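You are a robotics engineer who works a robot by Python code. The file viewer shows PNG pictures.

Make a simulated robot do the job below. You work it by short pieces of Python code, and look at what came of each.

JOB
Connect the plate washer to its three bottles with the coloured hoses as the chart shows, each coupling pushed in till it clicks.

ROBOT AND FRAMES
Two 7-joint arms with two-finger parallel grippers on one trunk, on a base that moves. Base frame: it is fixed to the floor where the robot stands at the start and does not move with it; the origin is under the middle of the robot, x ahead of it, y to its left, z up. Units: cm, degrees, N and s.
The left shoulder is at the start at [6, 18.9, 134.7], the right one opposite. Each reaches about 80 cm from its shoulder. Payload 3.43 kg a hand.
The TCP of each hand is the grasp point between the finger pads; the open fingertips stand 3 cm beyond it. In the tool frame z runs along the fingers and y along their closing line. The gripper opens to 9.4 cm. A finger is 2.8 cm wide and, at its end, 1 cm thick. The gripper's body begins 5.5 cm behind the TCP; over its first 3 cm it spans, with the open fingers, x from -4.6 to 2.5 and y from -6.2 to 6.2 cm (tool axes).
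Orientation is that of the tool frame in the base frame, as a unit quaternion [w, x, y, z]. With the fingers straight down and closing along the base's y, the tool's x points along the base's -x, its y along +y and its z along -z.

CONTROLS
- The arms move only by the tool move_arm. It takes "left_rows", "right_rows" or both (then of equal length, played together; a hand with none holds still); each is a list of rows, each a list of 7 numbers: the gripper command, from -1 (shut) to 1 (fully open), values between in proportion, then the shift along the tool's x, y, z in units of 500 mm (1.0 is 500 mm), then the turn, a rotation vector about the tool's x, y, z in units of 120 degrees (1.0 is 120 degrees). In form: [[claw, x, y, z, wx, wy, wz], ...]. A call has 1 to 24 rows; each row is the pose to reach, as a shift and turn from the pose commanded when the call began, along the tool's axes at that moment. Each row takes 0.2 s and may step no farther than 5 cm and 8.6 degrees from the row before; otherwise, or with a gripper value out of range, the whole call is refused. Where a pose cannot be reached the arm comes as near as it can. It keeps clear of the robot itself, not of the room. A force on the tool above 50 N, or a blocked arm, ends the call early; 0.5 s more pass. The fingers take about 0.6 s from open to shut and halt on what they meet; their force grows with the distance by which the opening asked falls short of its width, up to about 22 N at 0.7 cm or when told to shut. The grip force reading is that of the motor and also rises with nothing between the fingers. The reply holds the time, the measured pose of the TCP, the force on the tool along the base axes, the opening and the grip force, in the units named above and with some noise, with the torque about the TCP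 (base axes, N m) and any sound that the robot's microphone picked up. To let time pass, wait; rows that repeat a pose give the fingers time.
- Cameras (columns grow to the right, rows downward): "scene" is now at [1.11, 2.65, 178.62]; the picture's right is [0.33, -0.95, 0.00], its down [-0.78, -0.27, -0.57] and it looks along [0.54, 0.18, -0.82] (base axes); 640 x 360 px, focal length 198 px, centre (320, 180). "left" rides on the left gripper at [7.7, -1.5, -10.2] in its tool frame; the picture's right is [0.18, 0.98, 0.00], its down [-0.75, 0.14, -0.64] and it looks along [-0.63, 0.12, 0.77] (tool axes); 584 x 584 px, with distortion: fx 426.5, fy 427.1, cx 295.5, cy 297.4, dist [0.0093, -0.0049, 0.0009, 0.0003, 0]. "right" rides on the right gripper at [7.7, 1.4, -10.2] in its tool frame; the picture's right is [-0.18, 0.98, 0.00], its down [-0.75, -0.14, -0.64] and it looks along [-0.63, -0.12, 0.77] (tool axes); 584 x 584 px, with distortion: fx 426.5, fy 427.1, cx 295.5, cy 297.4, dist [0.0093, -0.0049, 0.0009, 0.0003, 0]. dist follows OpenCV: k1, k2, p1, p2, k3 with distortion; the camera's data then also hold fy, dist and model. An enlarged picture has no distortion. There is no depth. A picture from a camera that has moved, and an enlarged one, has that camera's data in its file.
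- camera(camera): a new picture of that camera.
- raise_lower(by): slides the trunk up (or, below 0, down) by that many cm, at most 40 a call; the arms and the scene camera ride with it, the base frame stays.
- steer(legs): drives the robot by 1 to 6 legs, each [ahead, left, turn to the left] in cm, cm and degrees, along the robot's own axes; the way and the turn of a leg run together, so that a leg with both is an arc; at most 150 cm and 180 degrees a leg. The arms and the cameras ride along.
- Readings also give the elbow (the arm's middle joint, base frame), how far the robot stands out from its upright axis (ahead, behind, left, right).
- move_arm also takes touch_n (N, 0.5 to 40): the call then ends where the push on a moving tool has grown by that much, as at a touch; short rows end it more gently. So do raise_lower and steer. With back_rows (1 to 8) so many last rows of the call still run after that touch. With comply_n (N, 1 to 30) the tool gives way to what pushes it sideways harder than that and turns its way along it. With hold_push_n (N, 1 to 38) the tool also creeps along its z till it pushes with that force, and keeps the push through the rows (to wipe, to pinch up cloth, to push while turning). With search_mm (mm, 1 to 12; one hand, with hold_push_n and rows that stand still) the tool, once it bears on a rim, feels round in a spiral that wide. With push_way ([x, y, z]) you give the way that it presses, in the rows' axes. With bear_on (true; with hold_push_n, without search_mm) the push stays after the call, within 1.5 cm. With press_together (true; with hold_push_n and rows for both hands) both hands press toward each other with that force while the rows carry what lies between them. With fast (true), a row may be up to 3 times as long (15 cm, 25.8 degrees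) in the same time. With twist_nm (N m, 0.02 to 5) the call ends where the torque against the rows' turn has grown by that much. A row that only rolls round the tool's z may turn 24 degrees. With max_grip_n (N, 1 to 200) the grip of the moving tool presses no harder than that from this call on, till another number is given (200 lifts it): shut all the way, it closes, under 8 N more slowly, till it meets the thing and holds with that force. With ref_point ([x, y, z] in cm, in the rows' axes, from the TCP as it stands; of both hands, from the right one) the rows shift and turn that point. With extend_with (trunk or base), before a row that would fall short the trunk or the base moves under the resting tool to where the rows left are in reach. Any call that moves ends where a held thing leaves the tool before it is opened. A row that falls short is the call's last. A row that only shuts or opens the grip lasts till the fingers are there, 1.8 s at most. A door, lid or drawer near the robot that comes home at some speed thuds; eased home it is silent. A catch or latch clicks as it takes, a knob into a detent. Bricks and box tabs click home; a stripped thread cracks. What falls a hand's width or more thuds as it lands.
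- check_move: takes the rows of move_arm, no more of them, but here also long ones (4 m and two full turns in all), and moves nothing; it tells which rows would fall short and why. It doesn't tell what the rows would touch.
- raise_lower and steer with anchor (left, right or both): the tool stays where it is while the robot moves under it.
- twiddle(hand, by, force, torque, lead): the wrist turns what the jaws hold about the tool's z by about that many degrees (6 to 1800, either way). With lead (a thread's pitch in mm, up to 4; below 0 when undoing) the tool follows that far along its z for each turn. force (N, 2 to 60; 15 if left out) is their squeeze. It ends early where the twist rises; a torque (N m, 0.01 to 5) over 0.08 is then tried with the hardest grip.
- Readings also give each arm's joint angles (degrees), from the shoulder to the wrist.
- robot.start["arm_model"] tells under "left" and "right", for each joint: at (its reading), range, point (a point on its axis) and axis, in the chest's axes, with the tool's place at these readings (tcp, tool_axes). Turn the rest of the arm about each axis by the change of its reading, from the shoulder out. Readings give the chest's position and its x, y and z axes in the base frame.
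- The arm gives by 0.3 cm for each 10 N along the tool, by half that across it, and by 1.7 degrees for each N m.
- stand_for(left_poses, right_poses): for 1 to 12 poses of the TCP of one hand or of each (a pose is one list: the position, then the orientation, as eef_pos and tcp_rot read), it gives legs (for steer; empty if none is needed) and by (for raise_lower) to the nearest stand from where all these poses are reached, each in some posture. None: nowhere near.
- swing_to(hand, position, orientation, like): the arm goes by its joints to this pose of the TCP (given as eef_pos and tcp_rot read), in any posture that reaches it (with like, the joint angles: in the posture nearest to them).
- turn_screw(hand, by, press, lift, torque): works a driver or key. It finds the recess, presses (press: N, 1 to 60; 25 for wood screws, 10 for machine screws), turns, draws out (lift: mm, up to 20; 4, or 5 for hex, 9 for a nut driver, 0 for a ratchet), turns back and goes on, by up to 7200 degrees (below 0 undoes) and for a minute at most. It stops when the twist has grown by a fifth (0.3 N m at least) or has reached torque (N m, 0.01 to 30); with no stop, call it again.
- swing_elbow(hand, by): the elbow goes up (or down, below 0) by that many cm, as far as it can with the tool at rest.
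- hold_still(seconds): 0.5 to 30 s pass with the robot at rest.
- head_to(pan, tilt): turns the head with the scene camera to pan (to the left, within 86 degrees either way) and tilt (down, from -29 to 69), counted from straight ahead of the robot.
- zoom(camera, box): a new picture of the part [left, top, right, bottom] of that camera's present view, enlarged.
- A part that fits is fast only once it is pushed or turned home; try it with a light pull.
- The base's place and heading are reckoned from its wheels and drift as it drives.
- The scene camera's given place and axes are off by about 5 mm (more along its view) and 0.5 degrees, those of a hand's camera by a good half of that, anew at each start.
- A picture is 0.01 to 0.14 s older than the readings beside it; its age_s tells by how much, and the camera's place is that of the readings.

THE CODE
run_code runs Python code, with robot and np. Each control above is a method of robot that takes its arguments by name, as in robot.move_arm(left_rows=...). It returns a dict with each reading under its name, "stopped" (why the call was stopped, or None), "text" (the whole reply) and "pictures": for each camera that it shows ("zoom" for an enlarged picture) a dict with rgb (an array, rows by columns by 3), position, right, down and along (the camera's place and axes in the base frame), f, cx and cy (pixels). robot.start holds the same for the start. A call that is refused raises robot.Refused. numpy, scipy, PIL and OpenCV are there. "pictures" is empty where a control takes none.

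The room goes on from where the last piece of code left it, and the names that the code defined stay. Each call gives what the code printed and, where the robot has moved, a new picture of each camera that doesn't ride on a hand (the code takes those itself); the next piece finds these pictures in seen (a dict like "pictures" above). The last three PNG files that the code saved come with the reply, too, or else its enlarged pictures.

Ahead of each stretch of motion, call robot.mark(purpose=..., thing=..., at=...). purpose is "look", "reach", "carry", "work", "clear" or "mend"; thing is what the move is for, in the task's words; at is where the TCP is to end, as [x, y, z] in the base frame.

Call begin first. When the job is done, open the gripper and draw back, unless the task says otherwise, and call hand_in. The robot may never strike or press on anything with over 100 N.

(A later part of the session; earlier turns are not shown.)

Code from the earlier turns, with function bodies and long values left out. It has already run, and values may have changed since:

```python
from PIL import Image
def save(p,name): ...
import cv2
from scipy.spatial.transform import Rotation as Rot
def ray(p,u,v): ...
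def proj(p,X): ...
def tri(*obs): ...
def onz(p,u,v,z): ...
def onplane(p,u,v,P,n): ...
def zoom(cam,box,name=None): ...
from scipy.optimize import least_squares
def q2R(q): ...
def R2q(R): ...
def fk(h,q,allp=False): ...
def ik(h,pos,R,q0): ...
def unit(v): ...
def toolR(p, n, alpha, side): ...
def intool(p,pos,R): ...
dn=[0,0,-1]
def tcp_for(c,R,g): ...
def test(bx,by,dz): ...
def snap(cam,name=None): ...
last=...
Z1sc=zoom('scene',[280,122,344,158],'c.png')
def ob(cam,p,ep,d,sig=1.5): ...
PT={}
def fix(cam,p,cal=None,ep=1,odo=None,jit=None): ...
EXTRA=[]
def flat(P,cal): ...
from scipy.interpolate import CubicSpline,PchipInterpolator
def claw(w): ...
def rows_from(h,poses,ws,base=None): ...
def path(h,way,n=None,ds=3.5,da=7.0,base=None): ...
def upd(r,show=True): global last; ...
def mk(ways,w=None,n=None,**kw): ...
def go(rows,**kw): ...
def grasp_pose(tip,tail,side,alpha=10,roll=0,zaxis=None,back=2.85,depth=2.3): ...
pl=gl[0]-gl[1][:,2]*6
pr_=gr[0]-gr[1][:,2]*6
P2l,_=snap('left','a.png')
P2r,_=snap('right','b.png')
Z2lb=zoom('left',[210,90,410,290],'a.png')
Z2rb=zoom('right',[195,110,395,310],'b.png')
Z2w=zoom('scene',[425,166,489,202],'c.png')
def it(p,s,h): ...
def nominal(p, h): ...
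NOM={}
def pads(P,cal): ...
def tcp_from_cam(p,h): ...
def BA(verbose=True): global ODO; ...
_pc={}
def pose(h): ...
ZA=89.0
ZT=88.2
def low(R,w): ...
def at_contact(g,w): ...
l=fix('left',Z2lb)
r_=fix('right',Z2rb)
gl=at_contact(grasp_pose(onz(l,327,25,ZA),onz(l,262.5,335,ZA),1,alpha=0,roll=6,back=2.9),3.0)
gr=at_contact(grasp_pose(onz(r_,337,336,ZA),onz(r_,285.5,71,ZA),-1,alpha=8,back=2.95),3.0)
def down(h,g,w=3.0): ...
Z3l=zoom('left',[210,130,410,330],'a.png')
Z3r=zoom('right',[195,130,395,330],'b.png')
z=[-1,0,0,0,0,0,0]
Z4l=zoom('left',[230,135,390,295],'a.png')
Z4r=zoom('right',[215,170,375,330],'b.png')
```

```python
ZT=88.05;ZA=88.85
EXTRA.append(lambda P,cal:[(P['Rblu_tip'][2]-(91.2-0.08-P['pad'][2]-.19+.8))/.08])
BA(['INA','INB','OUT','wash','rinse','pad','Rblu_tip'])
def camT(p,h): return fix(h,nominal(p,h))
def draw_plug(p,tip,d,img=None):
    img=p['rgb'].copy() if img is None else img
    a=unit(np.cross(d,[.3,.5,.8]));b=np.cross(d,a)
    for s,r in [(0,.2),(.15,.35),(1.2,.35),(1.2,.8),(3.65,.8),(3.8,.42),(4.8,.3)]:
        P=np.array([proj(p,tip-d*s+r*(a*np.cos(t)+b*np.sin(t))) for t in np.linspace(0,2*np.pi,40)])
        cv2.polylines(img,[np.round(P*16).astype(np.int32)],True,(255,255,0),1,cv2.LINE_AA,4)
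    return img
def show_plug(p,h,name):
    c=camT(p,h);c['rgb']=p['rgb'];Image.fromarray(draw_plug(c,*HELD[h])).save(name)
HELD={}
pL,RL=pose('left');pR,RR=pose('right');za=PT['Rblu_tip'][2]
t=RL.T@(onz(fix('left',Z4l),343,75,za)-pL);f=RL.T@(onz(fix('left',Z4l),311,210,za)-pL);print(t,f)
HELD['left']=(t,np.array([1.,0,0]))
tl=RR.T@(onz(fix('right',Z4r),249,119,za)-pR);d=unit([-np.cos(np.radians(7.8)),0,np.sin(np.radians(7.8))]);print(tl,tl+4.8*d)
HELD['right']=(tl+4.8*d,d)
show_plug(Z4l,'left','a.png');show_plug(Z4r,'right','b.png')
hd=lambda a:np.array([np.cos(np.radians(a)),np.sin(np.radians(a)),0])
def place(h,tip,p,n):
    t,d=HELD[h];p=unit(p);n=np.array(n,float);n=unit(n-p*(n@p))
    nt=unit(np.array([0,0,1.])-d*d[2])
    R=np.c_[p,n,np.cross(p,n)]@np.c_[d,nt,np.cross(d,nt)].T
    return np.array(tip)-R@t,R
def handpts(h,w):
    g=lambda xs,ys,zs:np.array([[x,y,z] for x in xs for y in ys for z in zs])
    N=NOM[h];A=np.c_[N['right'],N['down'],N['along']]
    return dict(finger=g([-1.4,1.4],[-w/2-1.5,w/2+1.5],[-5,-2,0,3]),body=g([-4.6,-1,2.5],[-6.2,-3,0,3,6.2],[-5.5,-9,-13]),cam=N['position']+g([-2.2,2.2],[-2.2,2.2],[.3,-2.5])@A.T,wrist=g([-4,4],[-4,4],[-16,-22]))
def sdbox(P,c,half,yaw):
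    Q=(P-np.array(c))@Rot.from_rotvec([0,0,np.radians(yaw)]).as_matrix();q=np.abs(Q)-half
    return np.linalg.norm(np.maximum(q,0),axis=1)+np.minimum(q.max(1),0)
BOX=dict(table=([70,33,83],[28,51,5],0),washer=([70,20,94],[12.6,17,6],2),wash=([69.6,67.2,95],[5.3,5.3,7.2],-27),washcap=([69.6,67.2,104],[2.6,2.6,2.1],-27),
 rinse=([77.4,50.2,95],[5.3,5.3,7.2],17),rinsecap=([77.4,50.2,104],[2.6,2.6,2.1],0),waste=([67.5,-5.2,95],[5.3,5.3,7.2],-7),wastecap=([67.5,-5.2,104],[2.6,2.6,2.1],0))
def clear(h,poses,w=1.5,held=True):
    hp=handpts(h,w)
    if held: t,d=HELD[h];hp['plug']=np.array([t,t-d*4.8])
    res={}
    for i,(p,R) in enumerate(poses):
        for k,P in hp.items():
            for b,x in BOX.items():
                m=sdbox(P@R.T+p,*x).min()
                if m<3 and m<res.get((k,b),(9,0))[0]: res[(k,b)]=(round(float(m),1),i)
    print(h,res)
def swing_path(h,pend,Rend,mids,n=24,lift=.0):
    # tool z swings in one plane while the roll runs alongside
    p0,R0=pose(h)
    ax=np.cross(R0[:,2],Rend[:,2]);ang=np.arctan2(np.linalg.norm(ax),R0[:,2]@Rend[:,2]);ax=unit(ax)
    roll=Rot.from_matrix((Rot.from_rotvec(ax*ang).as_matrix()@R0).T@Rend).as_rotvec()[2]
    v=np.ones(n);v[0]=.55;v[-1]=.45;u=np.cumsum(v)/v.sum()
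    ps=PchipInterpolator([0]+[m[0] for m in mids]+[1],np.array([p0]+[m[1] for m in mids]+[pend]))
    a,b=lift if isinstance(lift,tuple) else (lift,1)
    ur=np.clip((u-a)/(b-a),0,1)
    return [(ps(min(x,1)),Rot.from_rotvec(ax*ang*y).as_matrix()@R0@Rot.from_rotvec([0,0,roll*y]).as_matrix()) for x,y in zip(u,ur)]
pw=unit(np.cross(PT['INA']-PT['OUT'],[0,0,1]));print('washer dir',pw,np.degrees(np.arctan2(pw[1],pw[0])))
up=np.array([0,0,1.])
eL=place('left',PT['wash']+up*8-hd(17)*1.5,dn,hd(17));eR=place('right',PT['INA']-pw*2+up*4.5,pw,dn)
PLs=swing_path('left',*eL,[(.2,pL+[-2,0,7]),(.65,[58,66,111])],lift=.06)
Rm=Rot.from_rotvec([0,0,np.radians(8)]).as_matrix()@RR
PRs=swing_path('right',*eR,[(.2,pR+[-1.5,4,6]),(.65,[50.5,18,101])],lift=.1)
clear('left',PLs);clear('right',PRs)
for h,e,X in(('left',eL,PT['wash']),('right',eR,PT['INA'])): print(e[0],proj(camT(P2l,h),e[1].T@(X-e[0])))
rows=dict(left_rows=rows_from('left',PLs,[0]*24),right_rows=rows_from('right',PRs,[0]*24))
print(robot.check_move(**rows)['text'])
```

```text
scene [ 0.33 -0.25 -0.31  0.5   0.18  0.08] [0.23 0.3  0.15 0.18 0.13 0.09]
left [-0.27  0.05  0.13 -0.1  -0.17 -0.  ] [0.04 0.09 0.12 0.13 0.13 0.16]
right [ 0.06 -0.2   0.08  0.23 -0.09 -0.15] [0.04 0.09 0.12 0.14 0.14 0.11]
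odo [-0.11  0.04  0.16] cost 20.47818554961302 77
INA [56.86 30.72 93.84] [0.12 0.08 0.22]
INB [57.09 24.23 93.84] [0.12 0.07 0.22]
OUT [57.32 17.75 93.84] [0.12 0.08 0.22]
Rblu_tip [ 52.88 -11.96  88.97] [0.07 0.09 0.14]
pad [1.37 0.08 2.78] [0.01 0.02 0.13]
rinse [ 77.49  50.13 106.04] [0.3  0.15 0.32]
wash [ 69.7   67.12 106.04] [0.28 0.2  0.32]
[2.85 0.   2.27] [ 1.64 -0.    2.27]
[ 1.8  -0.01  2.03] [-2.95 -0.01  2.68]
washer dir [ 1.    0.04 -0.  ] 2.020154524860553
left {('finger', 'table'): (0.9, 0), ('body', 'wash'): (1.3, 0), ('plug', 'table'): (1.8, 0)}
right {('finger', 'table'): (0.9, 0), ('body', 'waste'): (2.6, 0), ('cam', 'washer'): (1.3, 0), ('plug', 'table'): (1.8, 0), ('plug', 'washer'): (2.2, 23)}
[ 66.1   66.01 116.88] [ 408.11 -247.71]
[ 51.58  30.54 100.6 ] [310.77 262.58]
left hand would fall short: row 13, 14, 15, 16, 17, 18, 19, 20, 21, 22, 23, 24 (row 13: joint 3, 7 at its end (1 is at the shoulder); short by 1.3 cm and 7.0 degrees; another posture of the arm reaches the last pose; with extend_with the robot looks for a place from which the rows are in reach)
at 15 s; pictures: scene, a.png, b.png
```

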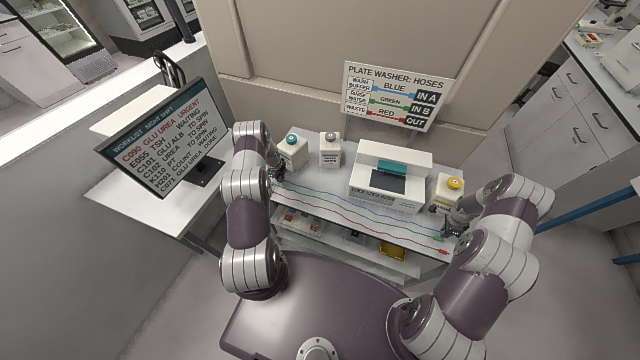

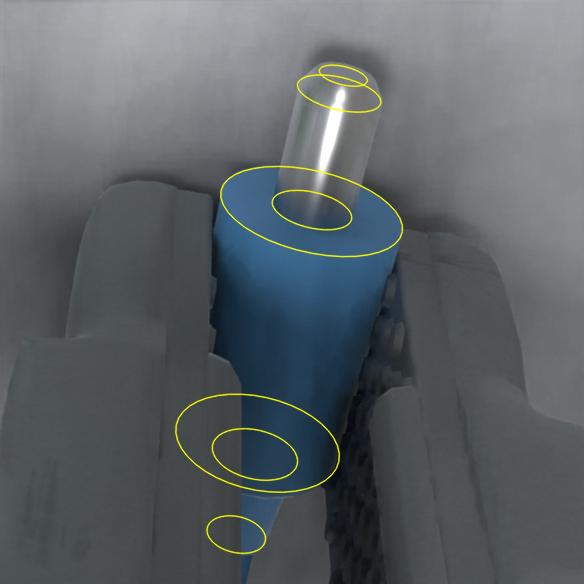

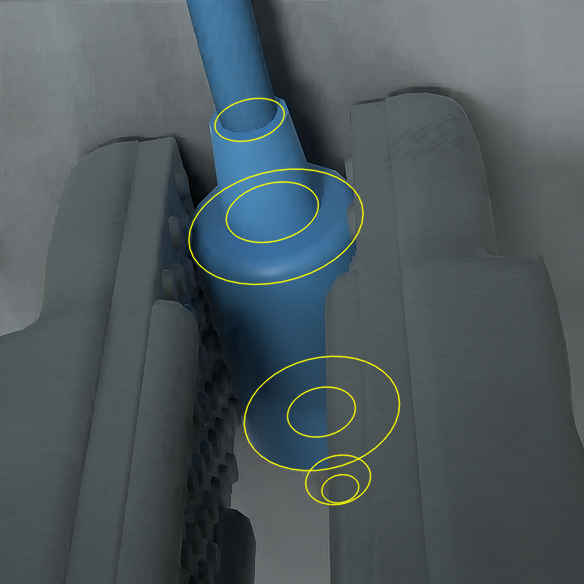

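```python
def iks(h,poses,show=True):
    q=np.array(last[h+'_joint angles']);ch=np.array(last['chest position']);out=[]
    for i,(p,R) in enumerate(poses):
        q,e=ik(h,p-ch,R,q);out.append(q)
        if show: print(i+1,q.round(0),round(e,2),p)
    return out
iks('left',PLs)
def planar_path(h,pend,Rend,mids,n=24,a=.05,b=1.0,ra=.05,rb=1.0,lat=(0.15,0.65)):
    # keeps the tool's z in the arm's own plane while the wrist passes through straight
    p0,R0=pose(h);sh=np.array(last['chest position'])+[5.91,18.9 if h=='left' else -18.9,0]
    def frame(p,th,be):
        ps=np.arctan2(*(p-sh)[1::-1])
        for _ in range(12):
            R=Rot.from_euler('ZY',[ps,-th]).as_matrix()@np.diag([-1.,1,-1])@Rot.from_rotvec([be,0,0]).as_matrix()
            ps=np.arctan2(*(p-R[:,2]*20.5-sh)[1::-1])
        return R
    def dec(p,R):
        ps=np.arctan2(*(p-R[:,2]*20.5-sh)[1::-1]);z=Rot.from_rotvec([0,0,-ps]).as_matrix()@R[:,2]
        th=np.arctan2(z[0],-z[2]);be=-np.arcsin(z[1])
        return th,be,Rot.from_matrix(frame(p,th,be).T@R).as_rotvec()[2]
    A=dec(p0,R0);B=dec(pend,Rend)
    v=np.ones(n);v[0]=.55;v[-1]=.45;u=np.minimum(np.cumsum(v)/v.sum(),1)
    ps=PchipInterpolator([0]+[m[0] for m in mids]+[1],np.array([p0]+[m[1] for m in mids]+[pend]))
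    out=[]
    for x in u:
        th=np.interp(x,[a,b],[A[0],B[0]]);be=np.interp(x,[0,lat[0],lat[1],1],[A[1],0,0,B[1]]);ro=np.interp(x,[ra,rb],[A[2],B[2]])
        out.append((ps(x),frame(ps(x),th,be)@Rot.from_rotvec([0,0,ro]).as_matrix()))
    out[-1]=(pend,Rend)
    return out
eL=place('left',PT['wash']+up*1.5,dn,hd(17))
for kw in [dict(),dict(b=.85,rb=.8),dict(a=.1,b=.9,rb=.85)]:
    PLs=planar_path('left',*eL,[(.2,pL+[-2,0,7]),(.55,[58,66.5,110]),(.85,eL[0]+[-1.5,-.4,2])],**kw)
    try: print(kw,robot.check_move(left_rows=rows_from('left',PLs,[0]*24))['text'])
    except robot.Refused as e: print(e)
iks('left',PLs);clear('left',PLs)
```

```text
1 [  27.   64.   12.   76.    6.   24. -124.] 0.0 [55.73 69.34 92.1 ]
2 [  27.   60.   13.   79.    7.   23. -124.] 0.0 [55.1  69.34 93.68]
3 [  28.   55.   15.   84.   12.   17. -125.] 0.0 [54.59 69.34 95.23]
4 [  28.   49.   20.   87.   22.   12. -130.] 0.01 [54.24 69.34 96.72]
5 [  29.   41.   31.   85.   35.    9. -138.] 0.01 [54.1  69.34 98.15]
6 [  29.   30.   45.   78.   46.    8. -144.] 0.01 [54.15 69.26 99.53]
7 [  29.   21.   58.   71.   55.    8. -148.] 0.01 [ 54.29  69.03 100.91]
8 [  29.   12.   70.   65.   62.    8. -149.] 0.01 [ 54.53  68.68 102.28]
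9 [  28.    5.   80.   59.   68.    8. -150.] 0.0 [ 54.85  68.25 103.62]
10 [  27.   -3.   90.   54.   74.    8. -150.] 0.0 [ 55.23  67.78 104.93]
11 [  27.   -8.   95.   52.   91.    8. -160.] 0.02 [ 55.67  67.3  106.2 ]
12 [  26.  -10.   95.   54.  108.    8. -172.] 0.39 [ 56.16  66.85 107.41]
13 [  26.  -11.   95.   55.  114.   10. -172.] 0.99 [ 56.68  66.46 108.56]
14 [  26.  -13.   95.   55.  119.   12. -172.] 1.54 [ 57.22  66.17 109.64]
15 [  26.  -13.   95.   55.  124.   14. -172.] 2.02 [ 57.78  66.01 110.63]
16 [  27.  -13.   95.   56.  129.   17. -172.] 2.42 [ 58.36  66.   111.54]
17 [  27.  -13.   95.   55.  134.   21. -172.] 2.71 [ 59.08  66.   112.41]
18 [  27.  -12.   95.   55.  139.   26. -172.] 2.88 [ 59.93  66.   113.24]
19 [  27.  -10.   95.   54.  145.   30. -172.] 2.92 [ 60.88  66.   114.02]
20 [  26.   -7.   95.   52.  151.   35. -172.] 2.82 [ 61.94  66.   114.76]
21 [  25.   -4.   95.   49.  157.   40. -172.] 2.55 [ 63.07  66.01 115.45]
22 [  24.    0.   95.   46.  163.   45. -172.] 2.12 [ 64.27  66.01 116.08]
23 [  23.    5.   95.   41.  164.   50. -172.] 1.88 [ 65.52  66.01 116.65]
24 [  23.    7.   95.   39.  164.   51. -170.] 2.0 [ 66.1   66.01 116.88]
{} left hand would fall short: row 12, 13, 14, 15, 16, 17, 18, 19, 20, 21, 22, 23, 24 (row 12: joint 3 at its end (1 is at the shoulder); short by 0.7 cm and 3.0 degrees; another posture of the arm reaches the last pose; with extend_with the robot looks for a place from which the rows are in reach)
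{'b': 0.85, 'rb': 0.8} left hand would fall short: row 10, 11, 12, 13, 14, 15, 16, 17, 18, 19, 20, 21, 22, 23, 24 (row 10: joint 3 at its end (1 is at the shoulder); short by 1.6 cm and 7.0 degrees; another posture of the arm reaches the last pose; with extend_with the robot looks for a place from which the rows are in reach)
{'a': 0.1, 'b': 0.9, 'rb': 0.85} every row is in reach
1 [  27.   64.   12.   76.    5.   24. -123.] 0.0 [55.69 69.34 92.06]
2 [  27.   60.   13.   79.    4.   23. -119.] 0.0 [55.04 69.34 93.6 ]
3 [  27.   57.   13.   82.    2.   22. -111.] 0.0 [54.54 69.34 95.13]
4 [  26.   52.   15.   88.    0.   15. -103.] 0.0 [54.22 69.34 96.64]
5 [ 27.  47.  17.  92.   1.   8. -97.] 0.0 [54.1  69.34 98.14]
6 [ 26.  43.  19.  96.   4.   2. -94.] 0.0 [54.18 69.24 99.72]
7 [ 26.  40.  19. 100.  -1.  -4. -82.] 0.02 [ 54.43  68.96 101.43]
8 [ 25.  37.  20. 103.  -1.  -9. -76.] 0.0 [ 54.81  68.55 103.2 ]
9 [ 25.  34.  21. 106.  -1. -15. -70.] 0.0 [ 55.31  68.07 104.93]
10 [ 24.  31.  22. 108.  -1. -20. -64.] 0.0 [ 55.9   67.57 106.56]
11 [ 23.  29.  23. 110.  -1. -25. -57.] 0.0 [ 56.55  67.1  107.99]
12 [ 22.  28.  24. 111.  -1. -31. -51.] 0.0 [ 57.23  66.73 109.14]
13 [ 22.  28.  25. 111.  -0. -37. -45.] 0.0 [ 57.93  66.51 109.94]
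14 [ 21.  29.  27. 110.  -0. -43. -38.] 0.0 [ 58.78  66.41 110.49]
15 [ 21.  30.  28. 109.  -0. -48. -32.] 0.0 [ 59.95  66.31 110.99]
16 [ 20.  32.  28. 107.  -1. -53. -25.] 0.0 [ 61.31  66.22 111.45]
17 [ 19.  34.  29. 104.  -1. -58. -19.] 0.0 [ 62.73  66.15 111.83]
18 [ 19.  37.  29. 101.  -1. -62. -12.] 0.0 [ 64.07  66.1  112.13]
19 [ 19.  40.  30.  98.  -1. -67.  -6.] 0.0 [ 65.22  66.07 112.32]
20 [ 18.  43.  30.  95.  -1. -72.   0.] 0.0 [ 66.03  66.05 112.38]
21 [ 18.  46.  31.  91.  -1. -77.   0.] 0.0 [ 66.6   66.1  112.16]
22 [ 18.  48.  30.  89.  -1. -78.   0.] 0.0 [ 67.08  66.22 111.58]
23 [ 18.  50.  30.  88.  -1. -78.   0.] 0.0 [ 67.43  66.37 110.78]
24 [ 19.  51.  30.  87.  -2. -78.   0.] 0.0 [ 67.53  66.45 110.38]
left {('finger', 'table'): (0.9, 0), ('body', 'wash'): (1.3, 0), ('plug', 'table'): (1.8, 0), ('plug', 'washcap'): (1.4, 23), ('finger', 'washcap'): (2.9, 23)}
at 15 s; pictures: scene
```

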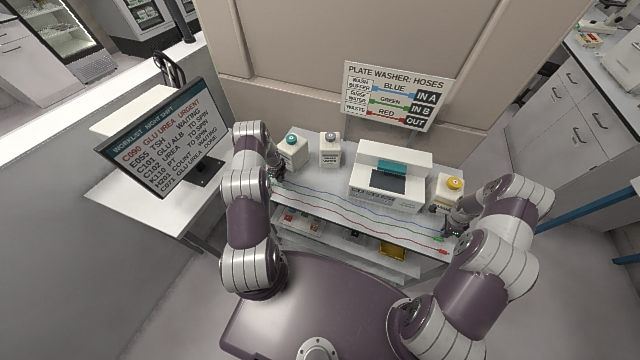

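```python
mids=[(.2,pL+[-2,0,7]),(.55,[58,66.5,110]),(.85,eL[0]+[-1.5,-.4,2])]
for kw in [dict(a=.1,b=.9,rb=.85),dict(a=.1,b=.9,rb=.9),dict(a=.12,b=.9,rb=.9),dict(a=.08,b=.9,rb=.9),dict(a=.15,b=.95,rb=.9),dict(a=.2,b=1,rb=.9),dict(a=.0,b=.9,rb=.9),dict(a=.25,b=1,rb=.95),dict(a=.3,b=1,ra=0,rb=1)]:
    P_=planar_path('left',*eL,mids,**kw)
    try: print(kw,robot.check_move(left_rows=rows_from('left',P_,[0]*24))['text'][:200])
    except robot.Refused as e: print(e)
cT=camT(P2l,'left');cR=camT(P2r,'right')
for i,((p,R),(p2,R2)) in enumerate(zip(PLs,PRs)):
    print(i+1,'camz',(p+R@cT['position'])[2].round(1),proj(cT,R.T@(PT['wash']-p)),proj(cT,R.T@(PT['rinse']-p)),proj(cR,R2.T@(PT['OUT']-p2)),proj(cR,R2.T@(PT['INA']-p2)))
```

```text
{'a': 0.1, 'b': 0.9, 'rb': 0.85} every row is in reach
{'a': 0.1, 'b': 0.9, 'rb': 0.9} every row is in reach
{'a': 0.12, 'b': 0.9, 'rb': 0.9} every row is in reach
{'a': 0.08, 'b': 0.9, 'rb': 0.9} left hand would fall short: row 11, 12, 13, 14, 15, 16, 17, 18, 19, 20, 21, 22, 23, 24 (row 11: joint 3 at its end (1 is at the shoulder); short by 0.8 cm and 4.0 degrees; another posture of the arm r
{'a': 0.15, 'b': 0.95, 'rb': 0.9} left hand would fall short: row 13, 14, 15, 16, 17, 18, 19, 20, 21, 22, 23, 24 (row 13: joint 3 at its end (1 is at the shoulder); short by 0.5 cm and 4.0 degrees; another posture of the arm reaches t
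{'a': 0.2, 'b': 1, 'rb': 0.9} every row is in reach
{'a': 0.0, 'b': 0.9, 'rb': 0.9} every row is in reach
{'a': 0.25, 'b': 1, 'rb': 0.95} every row is in reach
{'a': 0.3, 'b': 1, 'ra': 0, 'rb': 1} every row is in reach
1 camz 102.1 [968.23 790.29] [765.82 868.61] [ 368.57 1154.28] [411.76 922.74]
2 camz 103.7 [1060.14  824.54] [720.93 826.31] [ 346.57 1234.18] [408.8 997.3]
3 camz 105.2 [935.87 748.06] [634.16 782.42] [296.51 605.48] [ 382.81 1080.35]
4 camz 106.6 [795.82 637.24] [558.29 723.78] [  1816.36 -11253.4 ] [ 282.72 1168.86]
5 camz 107.7 [677.77 560.49] [484.73 670.15] [ 187688.11 -746773.42] [ 173.93 1223.73]
6 camz 108.6 [586.82 503.29] [419.85 623.65] [-1.75e+08  4.73e+08] [  88.07 1148.71]
7 camz 109.6 [515.28 454.2 ] [362.63 579.83] [-14193.79  29738.05] [371.6   98.07]
8 camz 110.4 [457.32 410.41] [311.01 538.31] [ 595.71 -177.85] [  8342.36 -16577.37]
9 camz 111.0 [409.38 370.06] [263.4  498.61] [ 819.25 -388.38] [ 2680158.01 -4502040.52]
10 camz 111.5 [369.27 332.01] [218.5  460.29] [ 720.08 -167.1 ] [-1238598.85  1724146.38]
11 camz 111.6 [335.68 295.77] [175.23 422.95] [628.71 -10.63] [-3317.93  4572.86]
12 camz 111.5 [307.75 261.57] [132.56 386.42] [555.47  93.25] [ 906.92 -318.89]
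13 camz 111.0 [284.81 230.56] [ 89.39 350.81] [495.28 164.25] [ 919.32 -252.69]
14 camz 110.2 [266.65 200.41] [ 44.3  313.75] [444.31 213.96] [802.79 -96.25]
15 camz 109.4 [254.96 166.26] [ -3.74 270.42] [400.38 249.06] [709.9   12.81]
16 camz 108.6 [251.82 129.38] [-55.14 218.8 ] [361.55 273.88] [640.17  86.92]
17 camz 107.9 [259.06  92.27] [-110.48  156.84] [323.65 291.95] [580.88 140.8 ]
18 camz 107.2 [277.71  58.79] [-170.1    82.07] [285.96 304.54] [528.66 180.58]
19 camz 106.5 [306.91  33.89] [-232.38   -8.25] [248.2  312.42] [481.74 209.92]
20 camz 105.8 [342.14  21.93] [-291.46 -114.97] [210.03 316.08] [438.82 231.27]
21 camz 104.7 [351.34  23.82] [-326.83 -128.87] [171.12 315.82] [399.01 246.28]
22 camz 104.0 [349.29  50.99] [-333.85 -104.99] [131.07 311.76] [361.63 256.07]
23 camz 103.2 [341.11  86.59] [-331.42  -68.32] [ 89.42 303.87] [326.19 261.45]
24 camz 102.8 [336.28 102.85] [-328.7   -50.77] [ 70.01 299.02] [310.77 262.58]
at 15 s; pictures: scene
```

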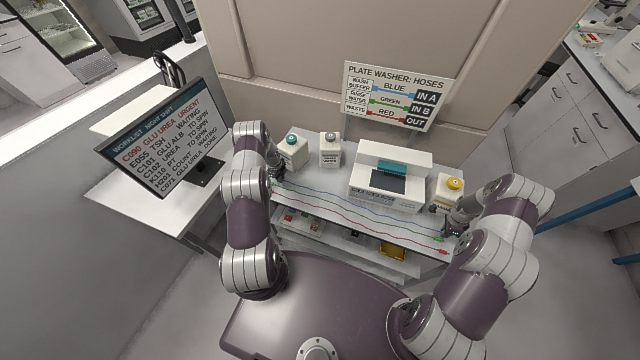

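```python
rows=dict(left_rows=rows_from('left',PLs[:15],[0]*15),right_rows=rows_from('right',PRs[:15],[0]*15))
print(robot.check_move(**rows)['text'])
robot.mark(purpose='carry',thing='blue hose to WASH BUFFER and IN A',at=[float(a) for a in eL[0]])
go(rows)
print(pose('left')[0]-PLs[14][0],pose('right')[0]-PRs[14][0])
P5l,_=snap('left','a.png');P5r,_=snap('right','b.png');Z5=zoom('scene',[250,110,490,270],'c.png')
```

```text
every row is in reach
stopped: None
time: 19.2
left_eef_pos: [56.54, 67.18, 108.07]
left_tcp_rot: [0.283, 0.279, 0.887, 0.234]
left_ft_force: [0.6, -0.7, -0.7]
left_torque: [-0.02, -0.01, 0.0]
left_gripper_width: 1.49
left_gripper_force: 22.2
left_joint angles: [23.0, 4.7, 61.5, 83.1, -1.6, -12.6, -56.2]
left hand out of reach, approached as far as the arm can: row 12 (row 12: joint 3 at its end (1 is at the shoulder); short by 1.3 cm and 7.0 degrees)
right_eef_pos: [50.64, 10.08, 100.71]
right_tcp_rot: [0.043, 0.425, 0.904, -0.019]
right_ft_force: [-0.1, -0.2, -1.0]
right_torque: [-0.03, -0.02, 0.0]
right_gripper_width: 1.48
right_gripper_force: 21.8
right_joint angles: [-1.4, 42.7, 5.6, 111.8, -14.3, 16.8, 65.2]
left joints allow a turn about the tool's z of: [270.0, -360.0]
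right joints allow a turn about the tool's z of: [110.0, -240.0]
chest position: [6.23, 29.62, 125.71]
[-3.6   0.81 -2.72] [ 0.11 -6.96 -0.39]
at 19 s; pictures: scene, a.png, b.png, c.png
```

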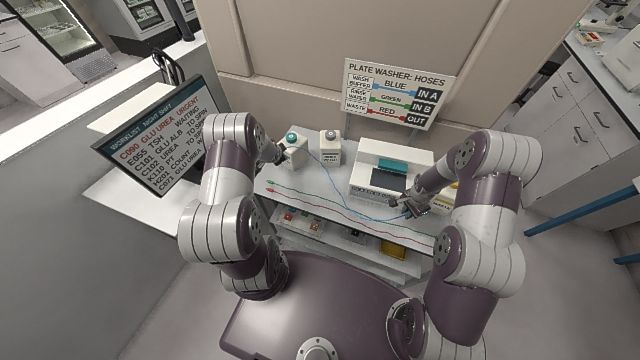

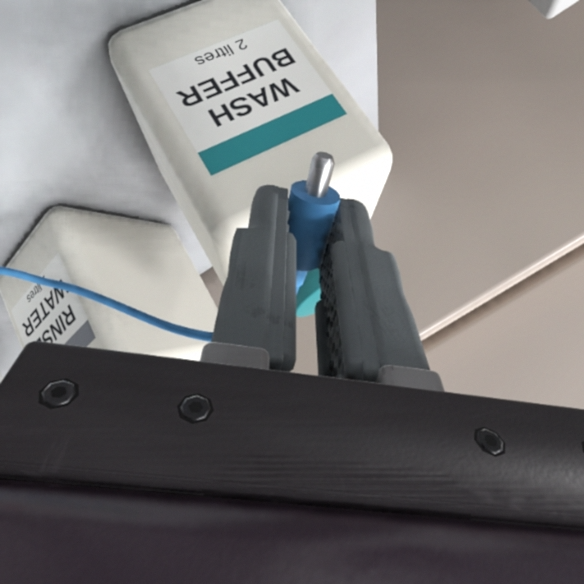

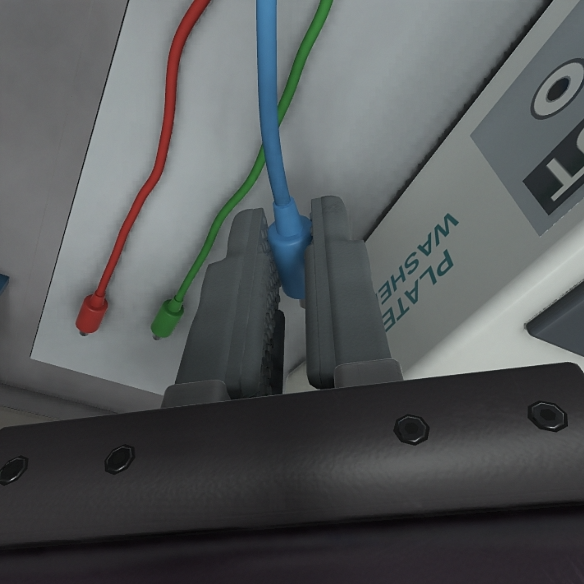

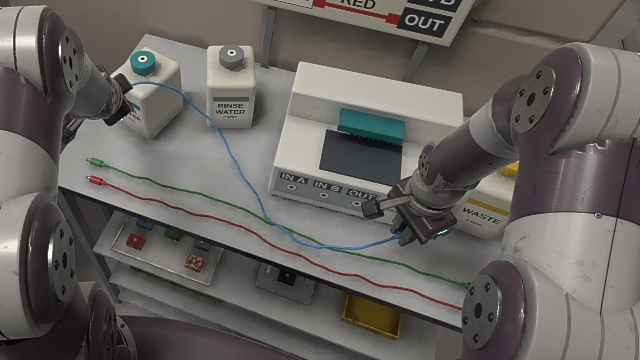

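```python
Z5r=zoom('right',[484,40,584,140],'c.png')
rows=mk({'left':[PLs[15]],'right':[(PRs[17][0],PRs[17][1])]},w={'left':0,'right':0},ds=3.2,da=7)
print(len(rows['left_rows']),robot.check_move(**rows)['text'])
clear('left',path('left',[PLs[15]]))
go(rows)
print(pose('left')[0]-PLs[15][0],pose('right')[0]-PRs[17][0])
P6l,_=snap('left','a.png');P6r,_=snap('right','b.png')
```

```text
7 every row is in reach
left {}
stopped: None
time: 21.8
left_eef_pos: [61.65, 66.29, 111.26]
left_tcp_rot: [0.505, 0.045, 0.836, 0.209]
left_ft_force: [0.4, 0.5, -0.6]
left_torque: [0.01, 0.03, 0.01]
left_gripper_width: 1.49
left_gripper_force: 21.8
left_joint angles: [19.9, 8.0, 66.7, 78.7, -0.3, -39.6, -25.6]
right_eef_pos: [50.77, 22.61, 100.7]
right_tcp_rot: [0.052, 0.198, 0.979, -0.008]
right_ft_force: [-0.4, -0.6, -0.1]
right_torque: [-0.02, 0.02, 0.02]
right_gripper_width: 1.48
right_gripper_force: 22.4
right_joint angles: [-18.9, 43.8, 5.4, 108.7, -12.6, 17.6, 53.5]
left joints allow a turn about the tool's z of: [140.0, -190.0]
right joints allow a turn about the tool's z of: [120.0, -220.0]
chest position: [6.24, 29.66, 125.71]
[ 0.18 -0.04 -0.2 ] [ 0.13  0.15 -0.14]
at 22 s; pictures: scene, c.png, a.png, b.png
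```

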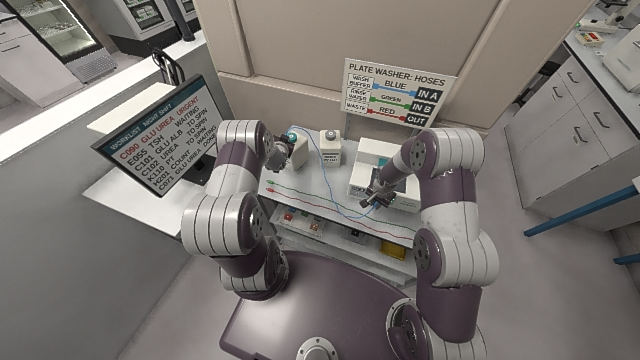

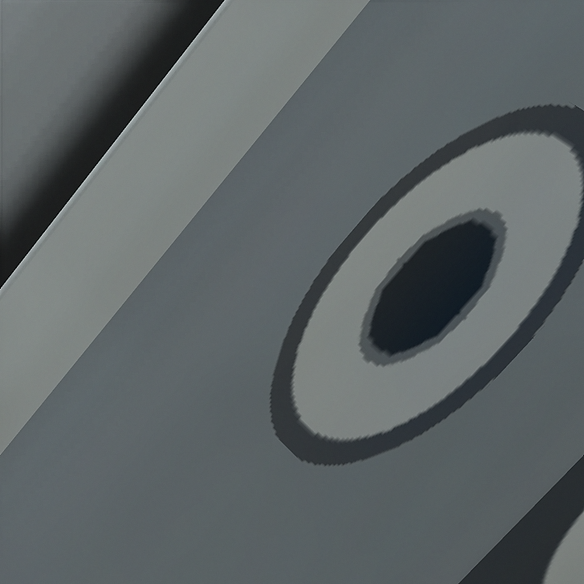

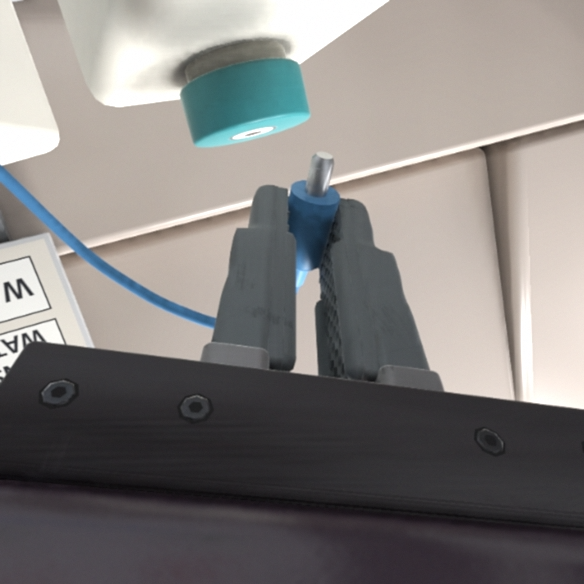

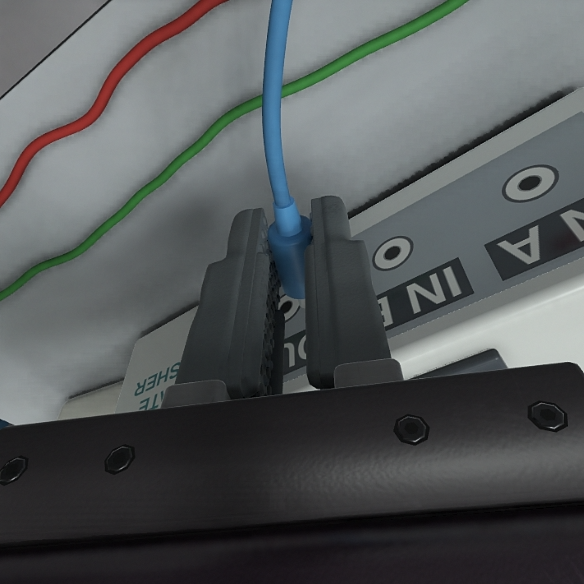

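```python
Z6l=zoom('left',[165,30,335,200],'a.png');Z6r=zoom('right',[360,110,570,320],'b.png')
a=zoom('left',[230,135,390,295]);b=zoom('right',[215,170,375,330])
def plugimg(p,h):
    c=camT(p,h);c['rgb']=p['rgb'];return draw_plug(c,*HELD[h])
Image.fromarray(np.hstack([plugimg(a,'left'),plugimg(b,'right')])).save('c.png')
print(proj(fix('left',Z6l),PT['wash']),proj(fix('right',Z6r),PT['INA']),proj(fix('right',Z6r),PT['INB']),proj(fix('right',Z5r),PT['OUT']))
```

```text
[307.21 353.56] [463.27 197.5 ] [ 82.39 391.99] [417.08 291.45]
at 22 s; pictures: a.png, b.png, c.png
```

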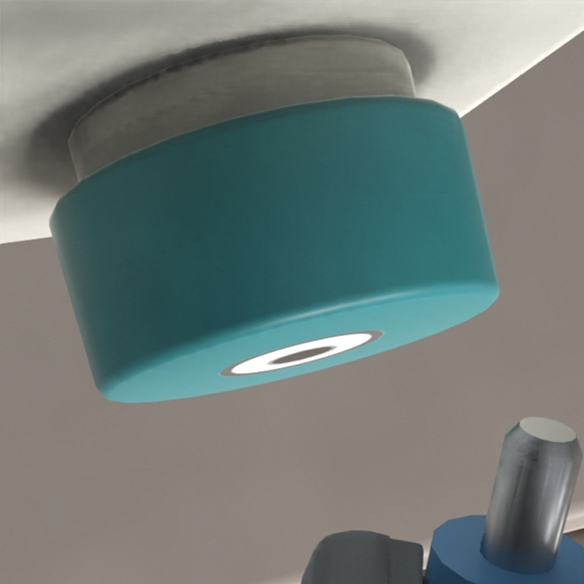

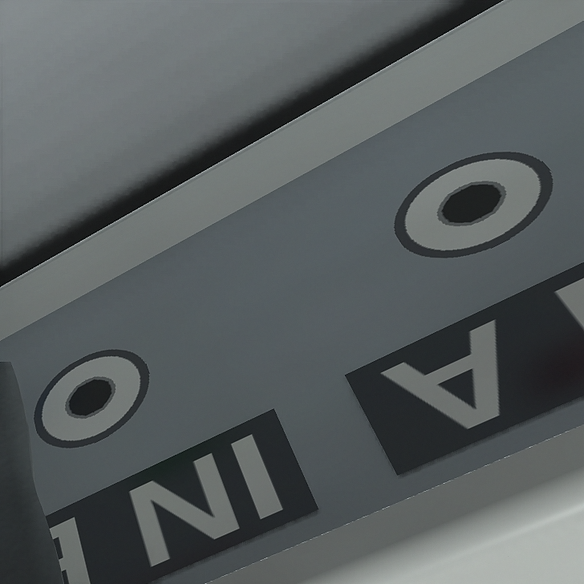

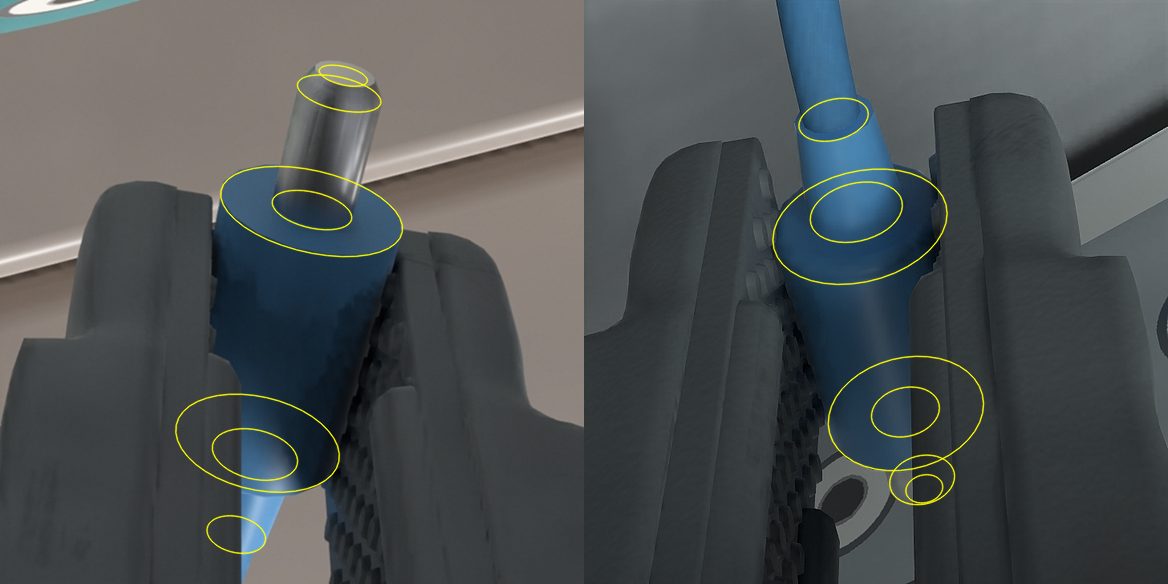

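```python
ob('left',Z6l,1,dict(wash=(302,353.5)),2);ob('right',Z6r,1,dict(INA=(472,203.5),INB=(91,397.5)),1.5);ob('right',Z5r,1,dict(OUT=(433,287)),3)
ob('right',b,1,dict(OUT=(843-584,493)),3)
BA(['INA','INB','OUT','wash','rinse','waste','pad','Rblu_tip'])
def dia(cam,p,a,b,X):
    p=fix(cam,p);o,d1=ray(p,*a);_,d2=ray(p,*b);return np.linalg.norm(d1-d2)*np.linalg.norm(X-o)
print('cap ring',dia('left',Z6l,(221,375),(383,332),PT['wash']),dia('scene',Z1sc,(94,157),(140,155),PT['wash']),'cap',dia('left',Z6l,(95,386),(499,285),PT['wash']),dia('scene',Z1sc,(61,163),(176,156),PT['wash']))
def circ(p,c,n,r,img,col=(255,255,0)):
    a=unit(np.cross(n,[.3,.5,.8]));b=np.cross(n,a)
    P=np.array([proj(p,c+r*(a*np.cos(t)+b*np.sin(t))) for t in np.linspace(0,2*np.pi,60)])
    cv2.polylines(img,[np.round(P*16).astype(np.int32)],True,col,1,cv2.LINE_AA,4);return img
def capimg(cam,p,X,R=2.4):
    img=p['rgb'].copy();q=fix(cam,p)
    circ(q,X,up,.95,img);circ(q,X-up*.2,up,R,img);circ(q,X-up*2.2,up,R,img);return img
pw=unit(np.cross(PT['INA']-PT['OUT'],[0,0,1]));print(np.degrees(np.arctan2(pw[1],pw[0])))
def portimg(cam,p):
    img=p['rgb'].copy()
    for n in('INA','INB','OUT'): circ(fix(cam,p),PT[n],pw,1.1,img)
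    return img
Image.fromarray(np.hstack([capimg('left',Z6l,PT['wash']),portimg('right',Z6r)])).save('a.png')
Image.fromarray(np.vstack([capimg('scene',Z1sc,PT['wash']),capimg('scene',Z2w,PT['waste'])])).save('b.png')
```

```text
scene [ 0.34 -0.33 -0.26  0.47  0.17  0.08] [0.22 0.29 0.13 0.17 0.13 0.09]
left [-0.27  0.03  0.15 -0.13 -0.17 -0.  ] [0.04 0.08 0.1  0.13 0.13 0.16]
right [ 0.05 -0.24  0.1   0.18 -0.06 -0.15] [0.04 0.08 0.1  0.13 0.13 0.1 ]
odo [-0.1   0.06  0.14] cost 23.98559191103661 82
INA [56.96 30.76 93.79] [0.09 0.06 0.16]
INB [57.18 24.27 93.79] [0.09 0.05 0.16]
OUT [57.4  17.79 93.78] [0.09 0.06 0.16]
Rblu_tip [ 52.91 -11.94  88.96] [0.06 0.08 0.12]
pad [1.37 0.08 2.8 ] [0.01 0.02 0.12]
rinse [ 77.5   50.13 106.04] [0.14 0.09 0.1 ]
wash [ 69.71  67.09 106.04] [0.14 0.08 0.1 ]
waste [ 67.56  -5.16 106.04] [0.16 0.11 0.1 ]
cap ring 2.2046798236172167 2.1637254365577245 cap 5.414595469385477 5.417965096949919
1.9380757524257435
at 22 s; pictures: a.png, b.png
```

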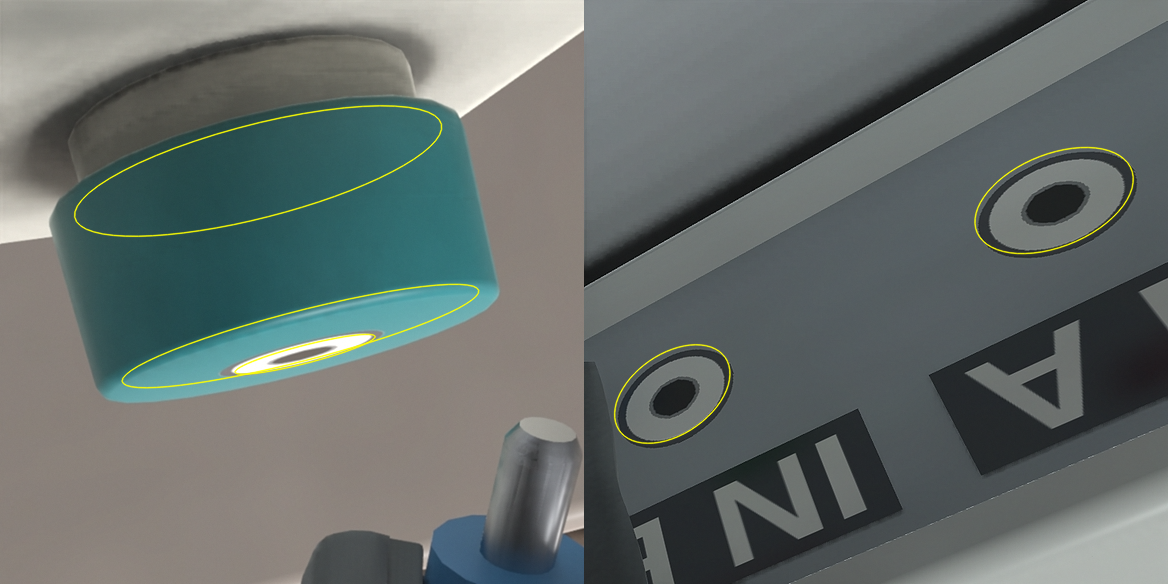

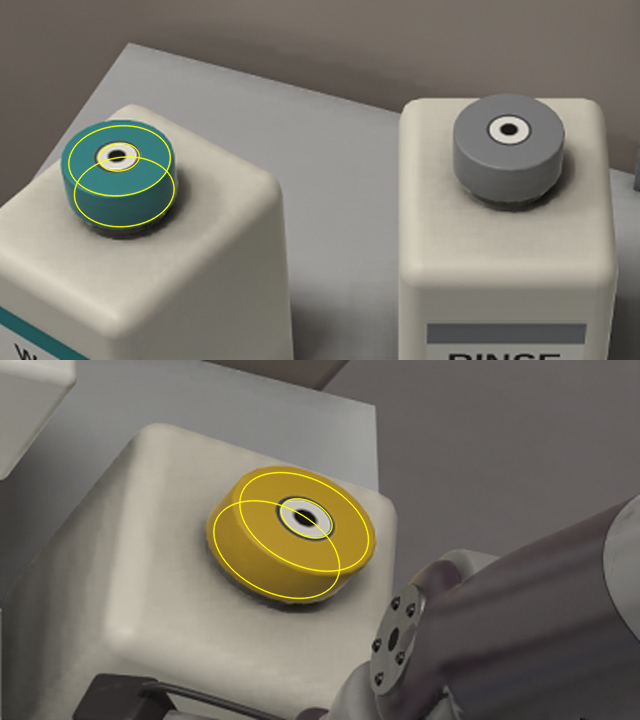

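```python
def capimg(cam,p,X,R=2.7):
    img=p['rgb'].copy();q=fix(cam,p)
    circ(q,X,up,1.1,img);circ(q,X-up*.2,up,R,img);circ(q,X,up,R-.2,img,(255,0,255));circ(q,X-up*2.2,up,R,img);return img
eL=place('left',PT['wash']+up*.7,dn,hd(17));eR=place('right',PT['INA']-pw*.7,pw,dn)
ways={'left':[(eL[0]+up*2-hd(17)*.6,eL[1]),eL],'right':[(eR[0]-pw*1.4+up*1.2+[0,-.6,0],eR[1]),eR]}
rows=mk(ways,w={'left':0,'right':0},ds=2,da=6)
for h in ways: clear(h,path(h,ways[h],ds=2,da=6))
print(len(rows['left_rows']),robot.check_move(**rows)['text'])
go(rows)
def tipnow(h):
    p,R=pose(h);return p+R@HELD[h][0],R@HELD[h][1]
print(tipnow('left')[0]-PT['wash'],tipnow('left')[1]*100,tipnow('right')[0]-PT['INA'],tipnow('right')[1]*100)
Z7l=zoom('left',[205,10,465,270]);P7r,_=snap('right')
Image.fromarray(capimg('left',Z7l,PT['wash'])).save('a.png');Image.fromarray(portimg('right',P7r)).save('b.png');Z7=zoom('scene',[250,110,490,270],'c.png')
```

```text
left {('finger', 'washcap'): (2.1, 7), ('plug', 'washcap'): (0.6, 7)}
right {('plug', 'washer'): (0.8, 6), ('finger', 'washer'): (2.3, 6), ('body', 'washer'): (2.1, 6)}
8 every row is in reach
stopped: None
time: 23.9
left_eef_pos: [67.66, 66.45, 109.64]
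left_tcp_rot: [0.698, -0.109, 0.7, 0.104]
left_ft_force: [-0.1, 0.3, 0.7]
left_torque: [0.01, -0.01, -0.01]
left_gripper_width: 1.47
left_gripper_force: 21.3
left_joint angles: [18.3, 32.1, 67.5, 56.4, -0.9, -66.0, 0.7]
right_eef_pos: [53.14, 30.52, 95.89]
right_tcp_rot: [0.065, -0.019, 0.998, 0.002]
right_ft_force: [-0.1, 0.6, 0.6]
right_torque: [0.02, -0.01, -0.02]
right_gripper_width: 1.48
right_gripper_force: 21.9
right_joint angles: [-27.1, 55.9, 4.0, 95.6, -9.8, 17.7, 34.0]
left joints allow a turn about the tool's z of: [170.0, -170.0]
right joints allow a turn about the tool's z of: [140.0, -200.0]
chest position: [6.3, 29.8, 125.75]
[-0.07  0.05  0.8 ] [  -0.07   -0.55 -100.  ] [-0.69 -0.22 -0.06] [99.93  3.64 -0.49]
at 24 s; pictures: scene, a.png, b.png, c.png
```

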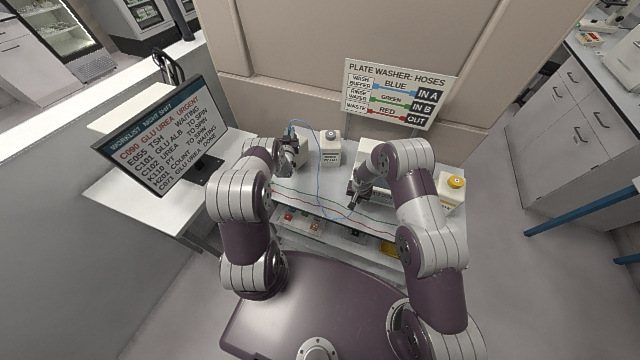

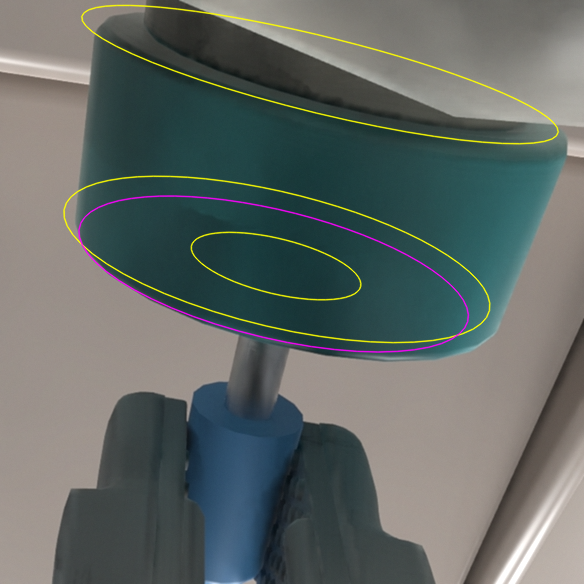

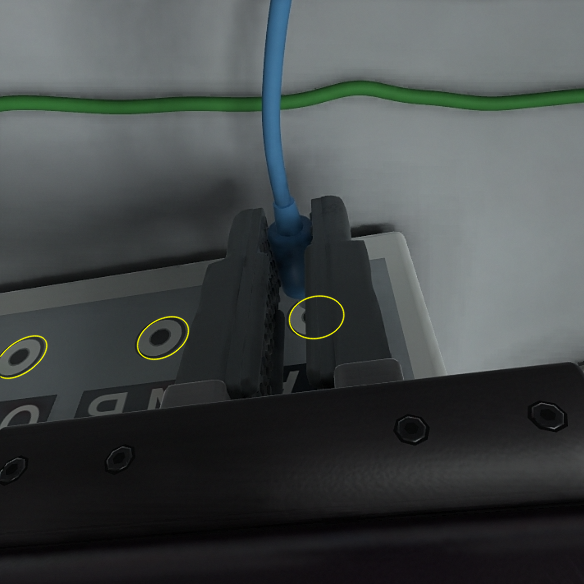

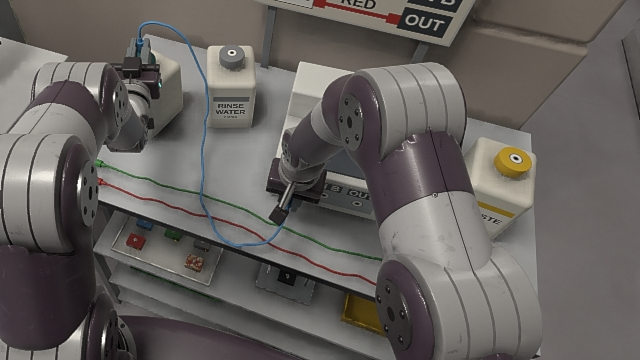

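```python
from scipy.ndimage import map_coordinates,gaussian_filter
def edge_along(img,a,b,sign=0):
    n=int(np.linalg.norm(b-a)*2)+2;t=np.linspace(0,1,n);P=a+t[:,None]*(b-a)
    if P.min()<1 or P[:,0].max()>img.shape[1]-2 or P[:,1].max()>img.shape[0]-2: return None,0
    V=np.stack([map_coordinates(img[...,c],[P[:,1],P[:,0]],order=1) for c in range(3)],1)
    G=np.gradient(V,axis=0);g=np.linalg.norm(G,axis=1) if sign==0 else sign*G.sum(1)
    i=g.argmax();return P[i],g[i]
def fit_cap(cam,p,X0,name=None,R=2.7):
    q=fix(cam,p);img=gaussian_filter(p['rgb'].astype(float),(1.2,1.2,0));X=X0.copy();o=q['position']
    for rng in(.5,.2):
        v=X-o;v[2]=0;D=np.linalg.norm(v);v/=D;s=np.cross(up,v);E=[]
        for sg in(1,-1):
            nrm=sg*s*np.sqrt(1-(R/D)**2)-v*R/D
            for dz in np.linspace(.5,1.6,10):
                e,g=edge_along(img,proj(q,X-up*dz+nrm*(R-rng)),proj(q,X-up*dz+nrm*(R+rng)))
                if e is not None:E.append(e)
        Ds=np.array([ray(q,*e)[1] for e in E]);N=np.c_[-Ds[:,1],Ds[:,0]];N/=np.linalg.norm(N,axis=1)[:,None]
        sol=least_squares(lambda x:np.abs(N@(x-o[:2]))-R,X[:2],loss='soft_l1',f_scale=.02);X[:2]=sol.x
    if name:
        im=capimg(cam,p,X)
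        for e in E: cv2.circle(im,tuple(int(round(a)) for a in e),2,(255,0,0),-1)
        Image.fromarray(im).save(name)
    return X,sol.fun.std()
def fit_rings(cam,p,Xs,n,name=None,r=.95,prior=.15):
    q=fix(cam,p);img=gaussian_filter(p['rgb'].astype(float),(1,1,0));o=q['position'];t=np.zeros(3)
    a=unit(np.cross(n,[.3,.5,.8]));b=np.cross(n,a)
    for rng in(.42,.15):
        E=[]
        for k,X in enumerate(Xs):
            for th in np.linspace(0,2*np.pi,48,endpoint=False):
                u=a*np.cos(th)+b*np.sin(th);e,g=edge_along(img,proj(q,X+t+u*(r-rng)),proj(q,X+t+u*(r+rng)),-1)
                if e is not None and g>6:E.append((k,e,ray(q,*e)[1]))
        Ds=np.array([e[2] for e in E]);C=np.array([Xs[e[0]] for e in E])
        def rad(t):
            H=o+Ds*(((C+t-o)@n)/(Ds@n))[:,None];return np.linalg.norm(H-C-t,axis=1)
        sol=least_squares(lambda x:np.r_[(rad(x[:3])-x[3])/.04,x[:3]/prior,(x[3]-r)/.012],np.r_[t,r],loss='soft_l1');t=sol.x[:3]
    if name:
        im=p['rgb'].copy()
        for X in Xs: circ(q,X+t,n,1.1,im)
        for e in E: cv2.circle(im,tuple(int(round(a)) for a in e[1]),1,(255,0,0),-1)
        Image.fromarray(im).save(name)
    return t,sol.x[3],np.median(np.abs(rad(t)-sol.x[3]))
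Xc,sd=fit_cap('left',Z7l,PT['wash'],'a.png');print(Xc-PT['wash'],sd,'tip-cap',tipnow('left')[0]-Xc)
print('earlier',fit_cap('left',Z6l,PT['wash'])[0]-PT['wash'],fit_rings('right',Z6r,[PT['INA'],PT['INB']],pw))
Z7r=zoom('right',[0,250,200,450]);t,rr_,sd=fit_rings('right',Z7r,[PT['INB'],PT['OUT']],pw,'b.png');print(t,rr_,sd,'tip-port',tipnow('right')[0]-PT['INA']-t)
a=zoom('left',[230,135,390,295]);b=zoom('right',[215,190,375,350])
im=plugimg(b,'right');circ(fix('right',b),PT['INA']+t,pw,1.1,im,(255,0,255))
Image.fromarray(np.hstack([plugimg(a,'left'),im])).save('c.png')
```

```text
[-0.12  0.13  0.  ] 0.0026670177987388613 tip-cap [ 0.05 -0.07  0.8 ]
earlier [ 0.07 -0.03  0.  ] (array([0.07, 0.02, 0.06]), np.float64(0.9406076372260239), np.float64(0.007546905534755288))
[ 0.04 -0.14 -0.02] 0.9397599850860148 0.006755164481063725 tip-port [-0.73 -0.08 -0.04]
at 24 s; pictures: a.png, b.png, c.png
```

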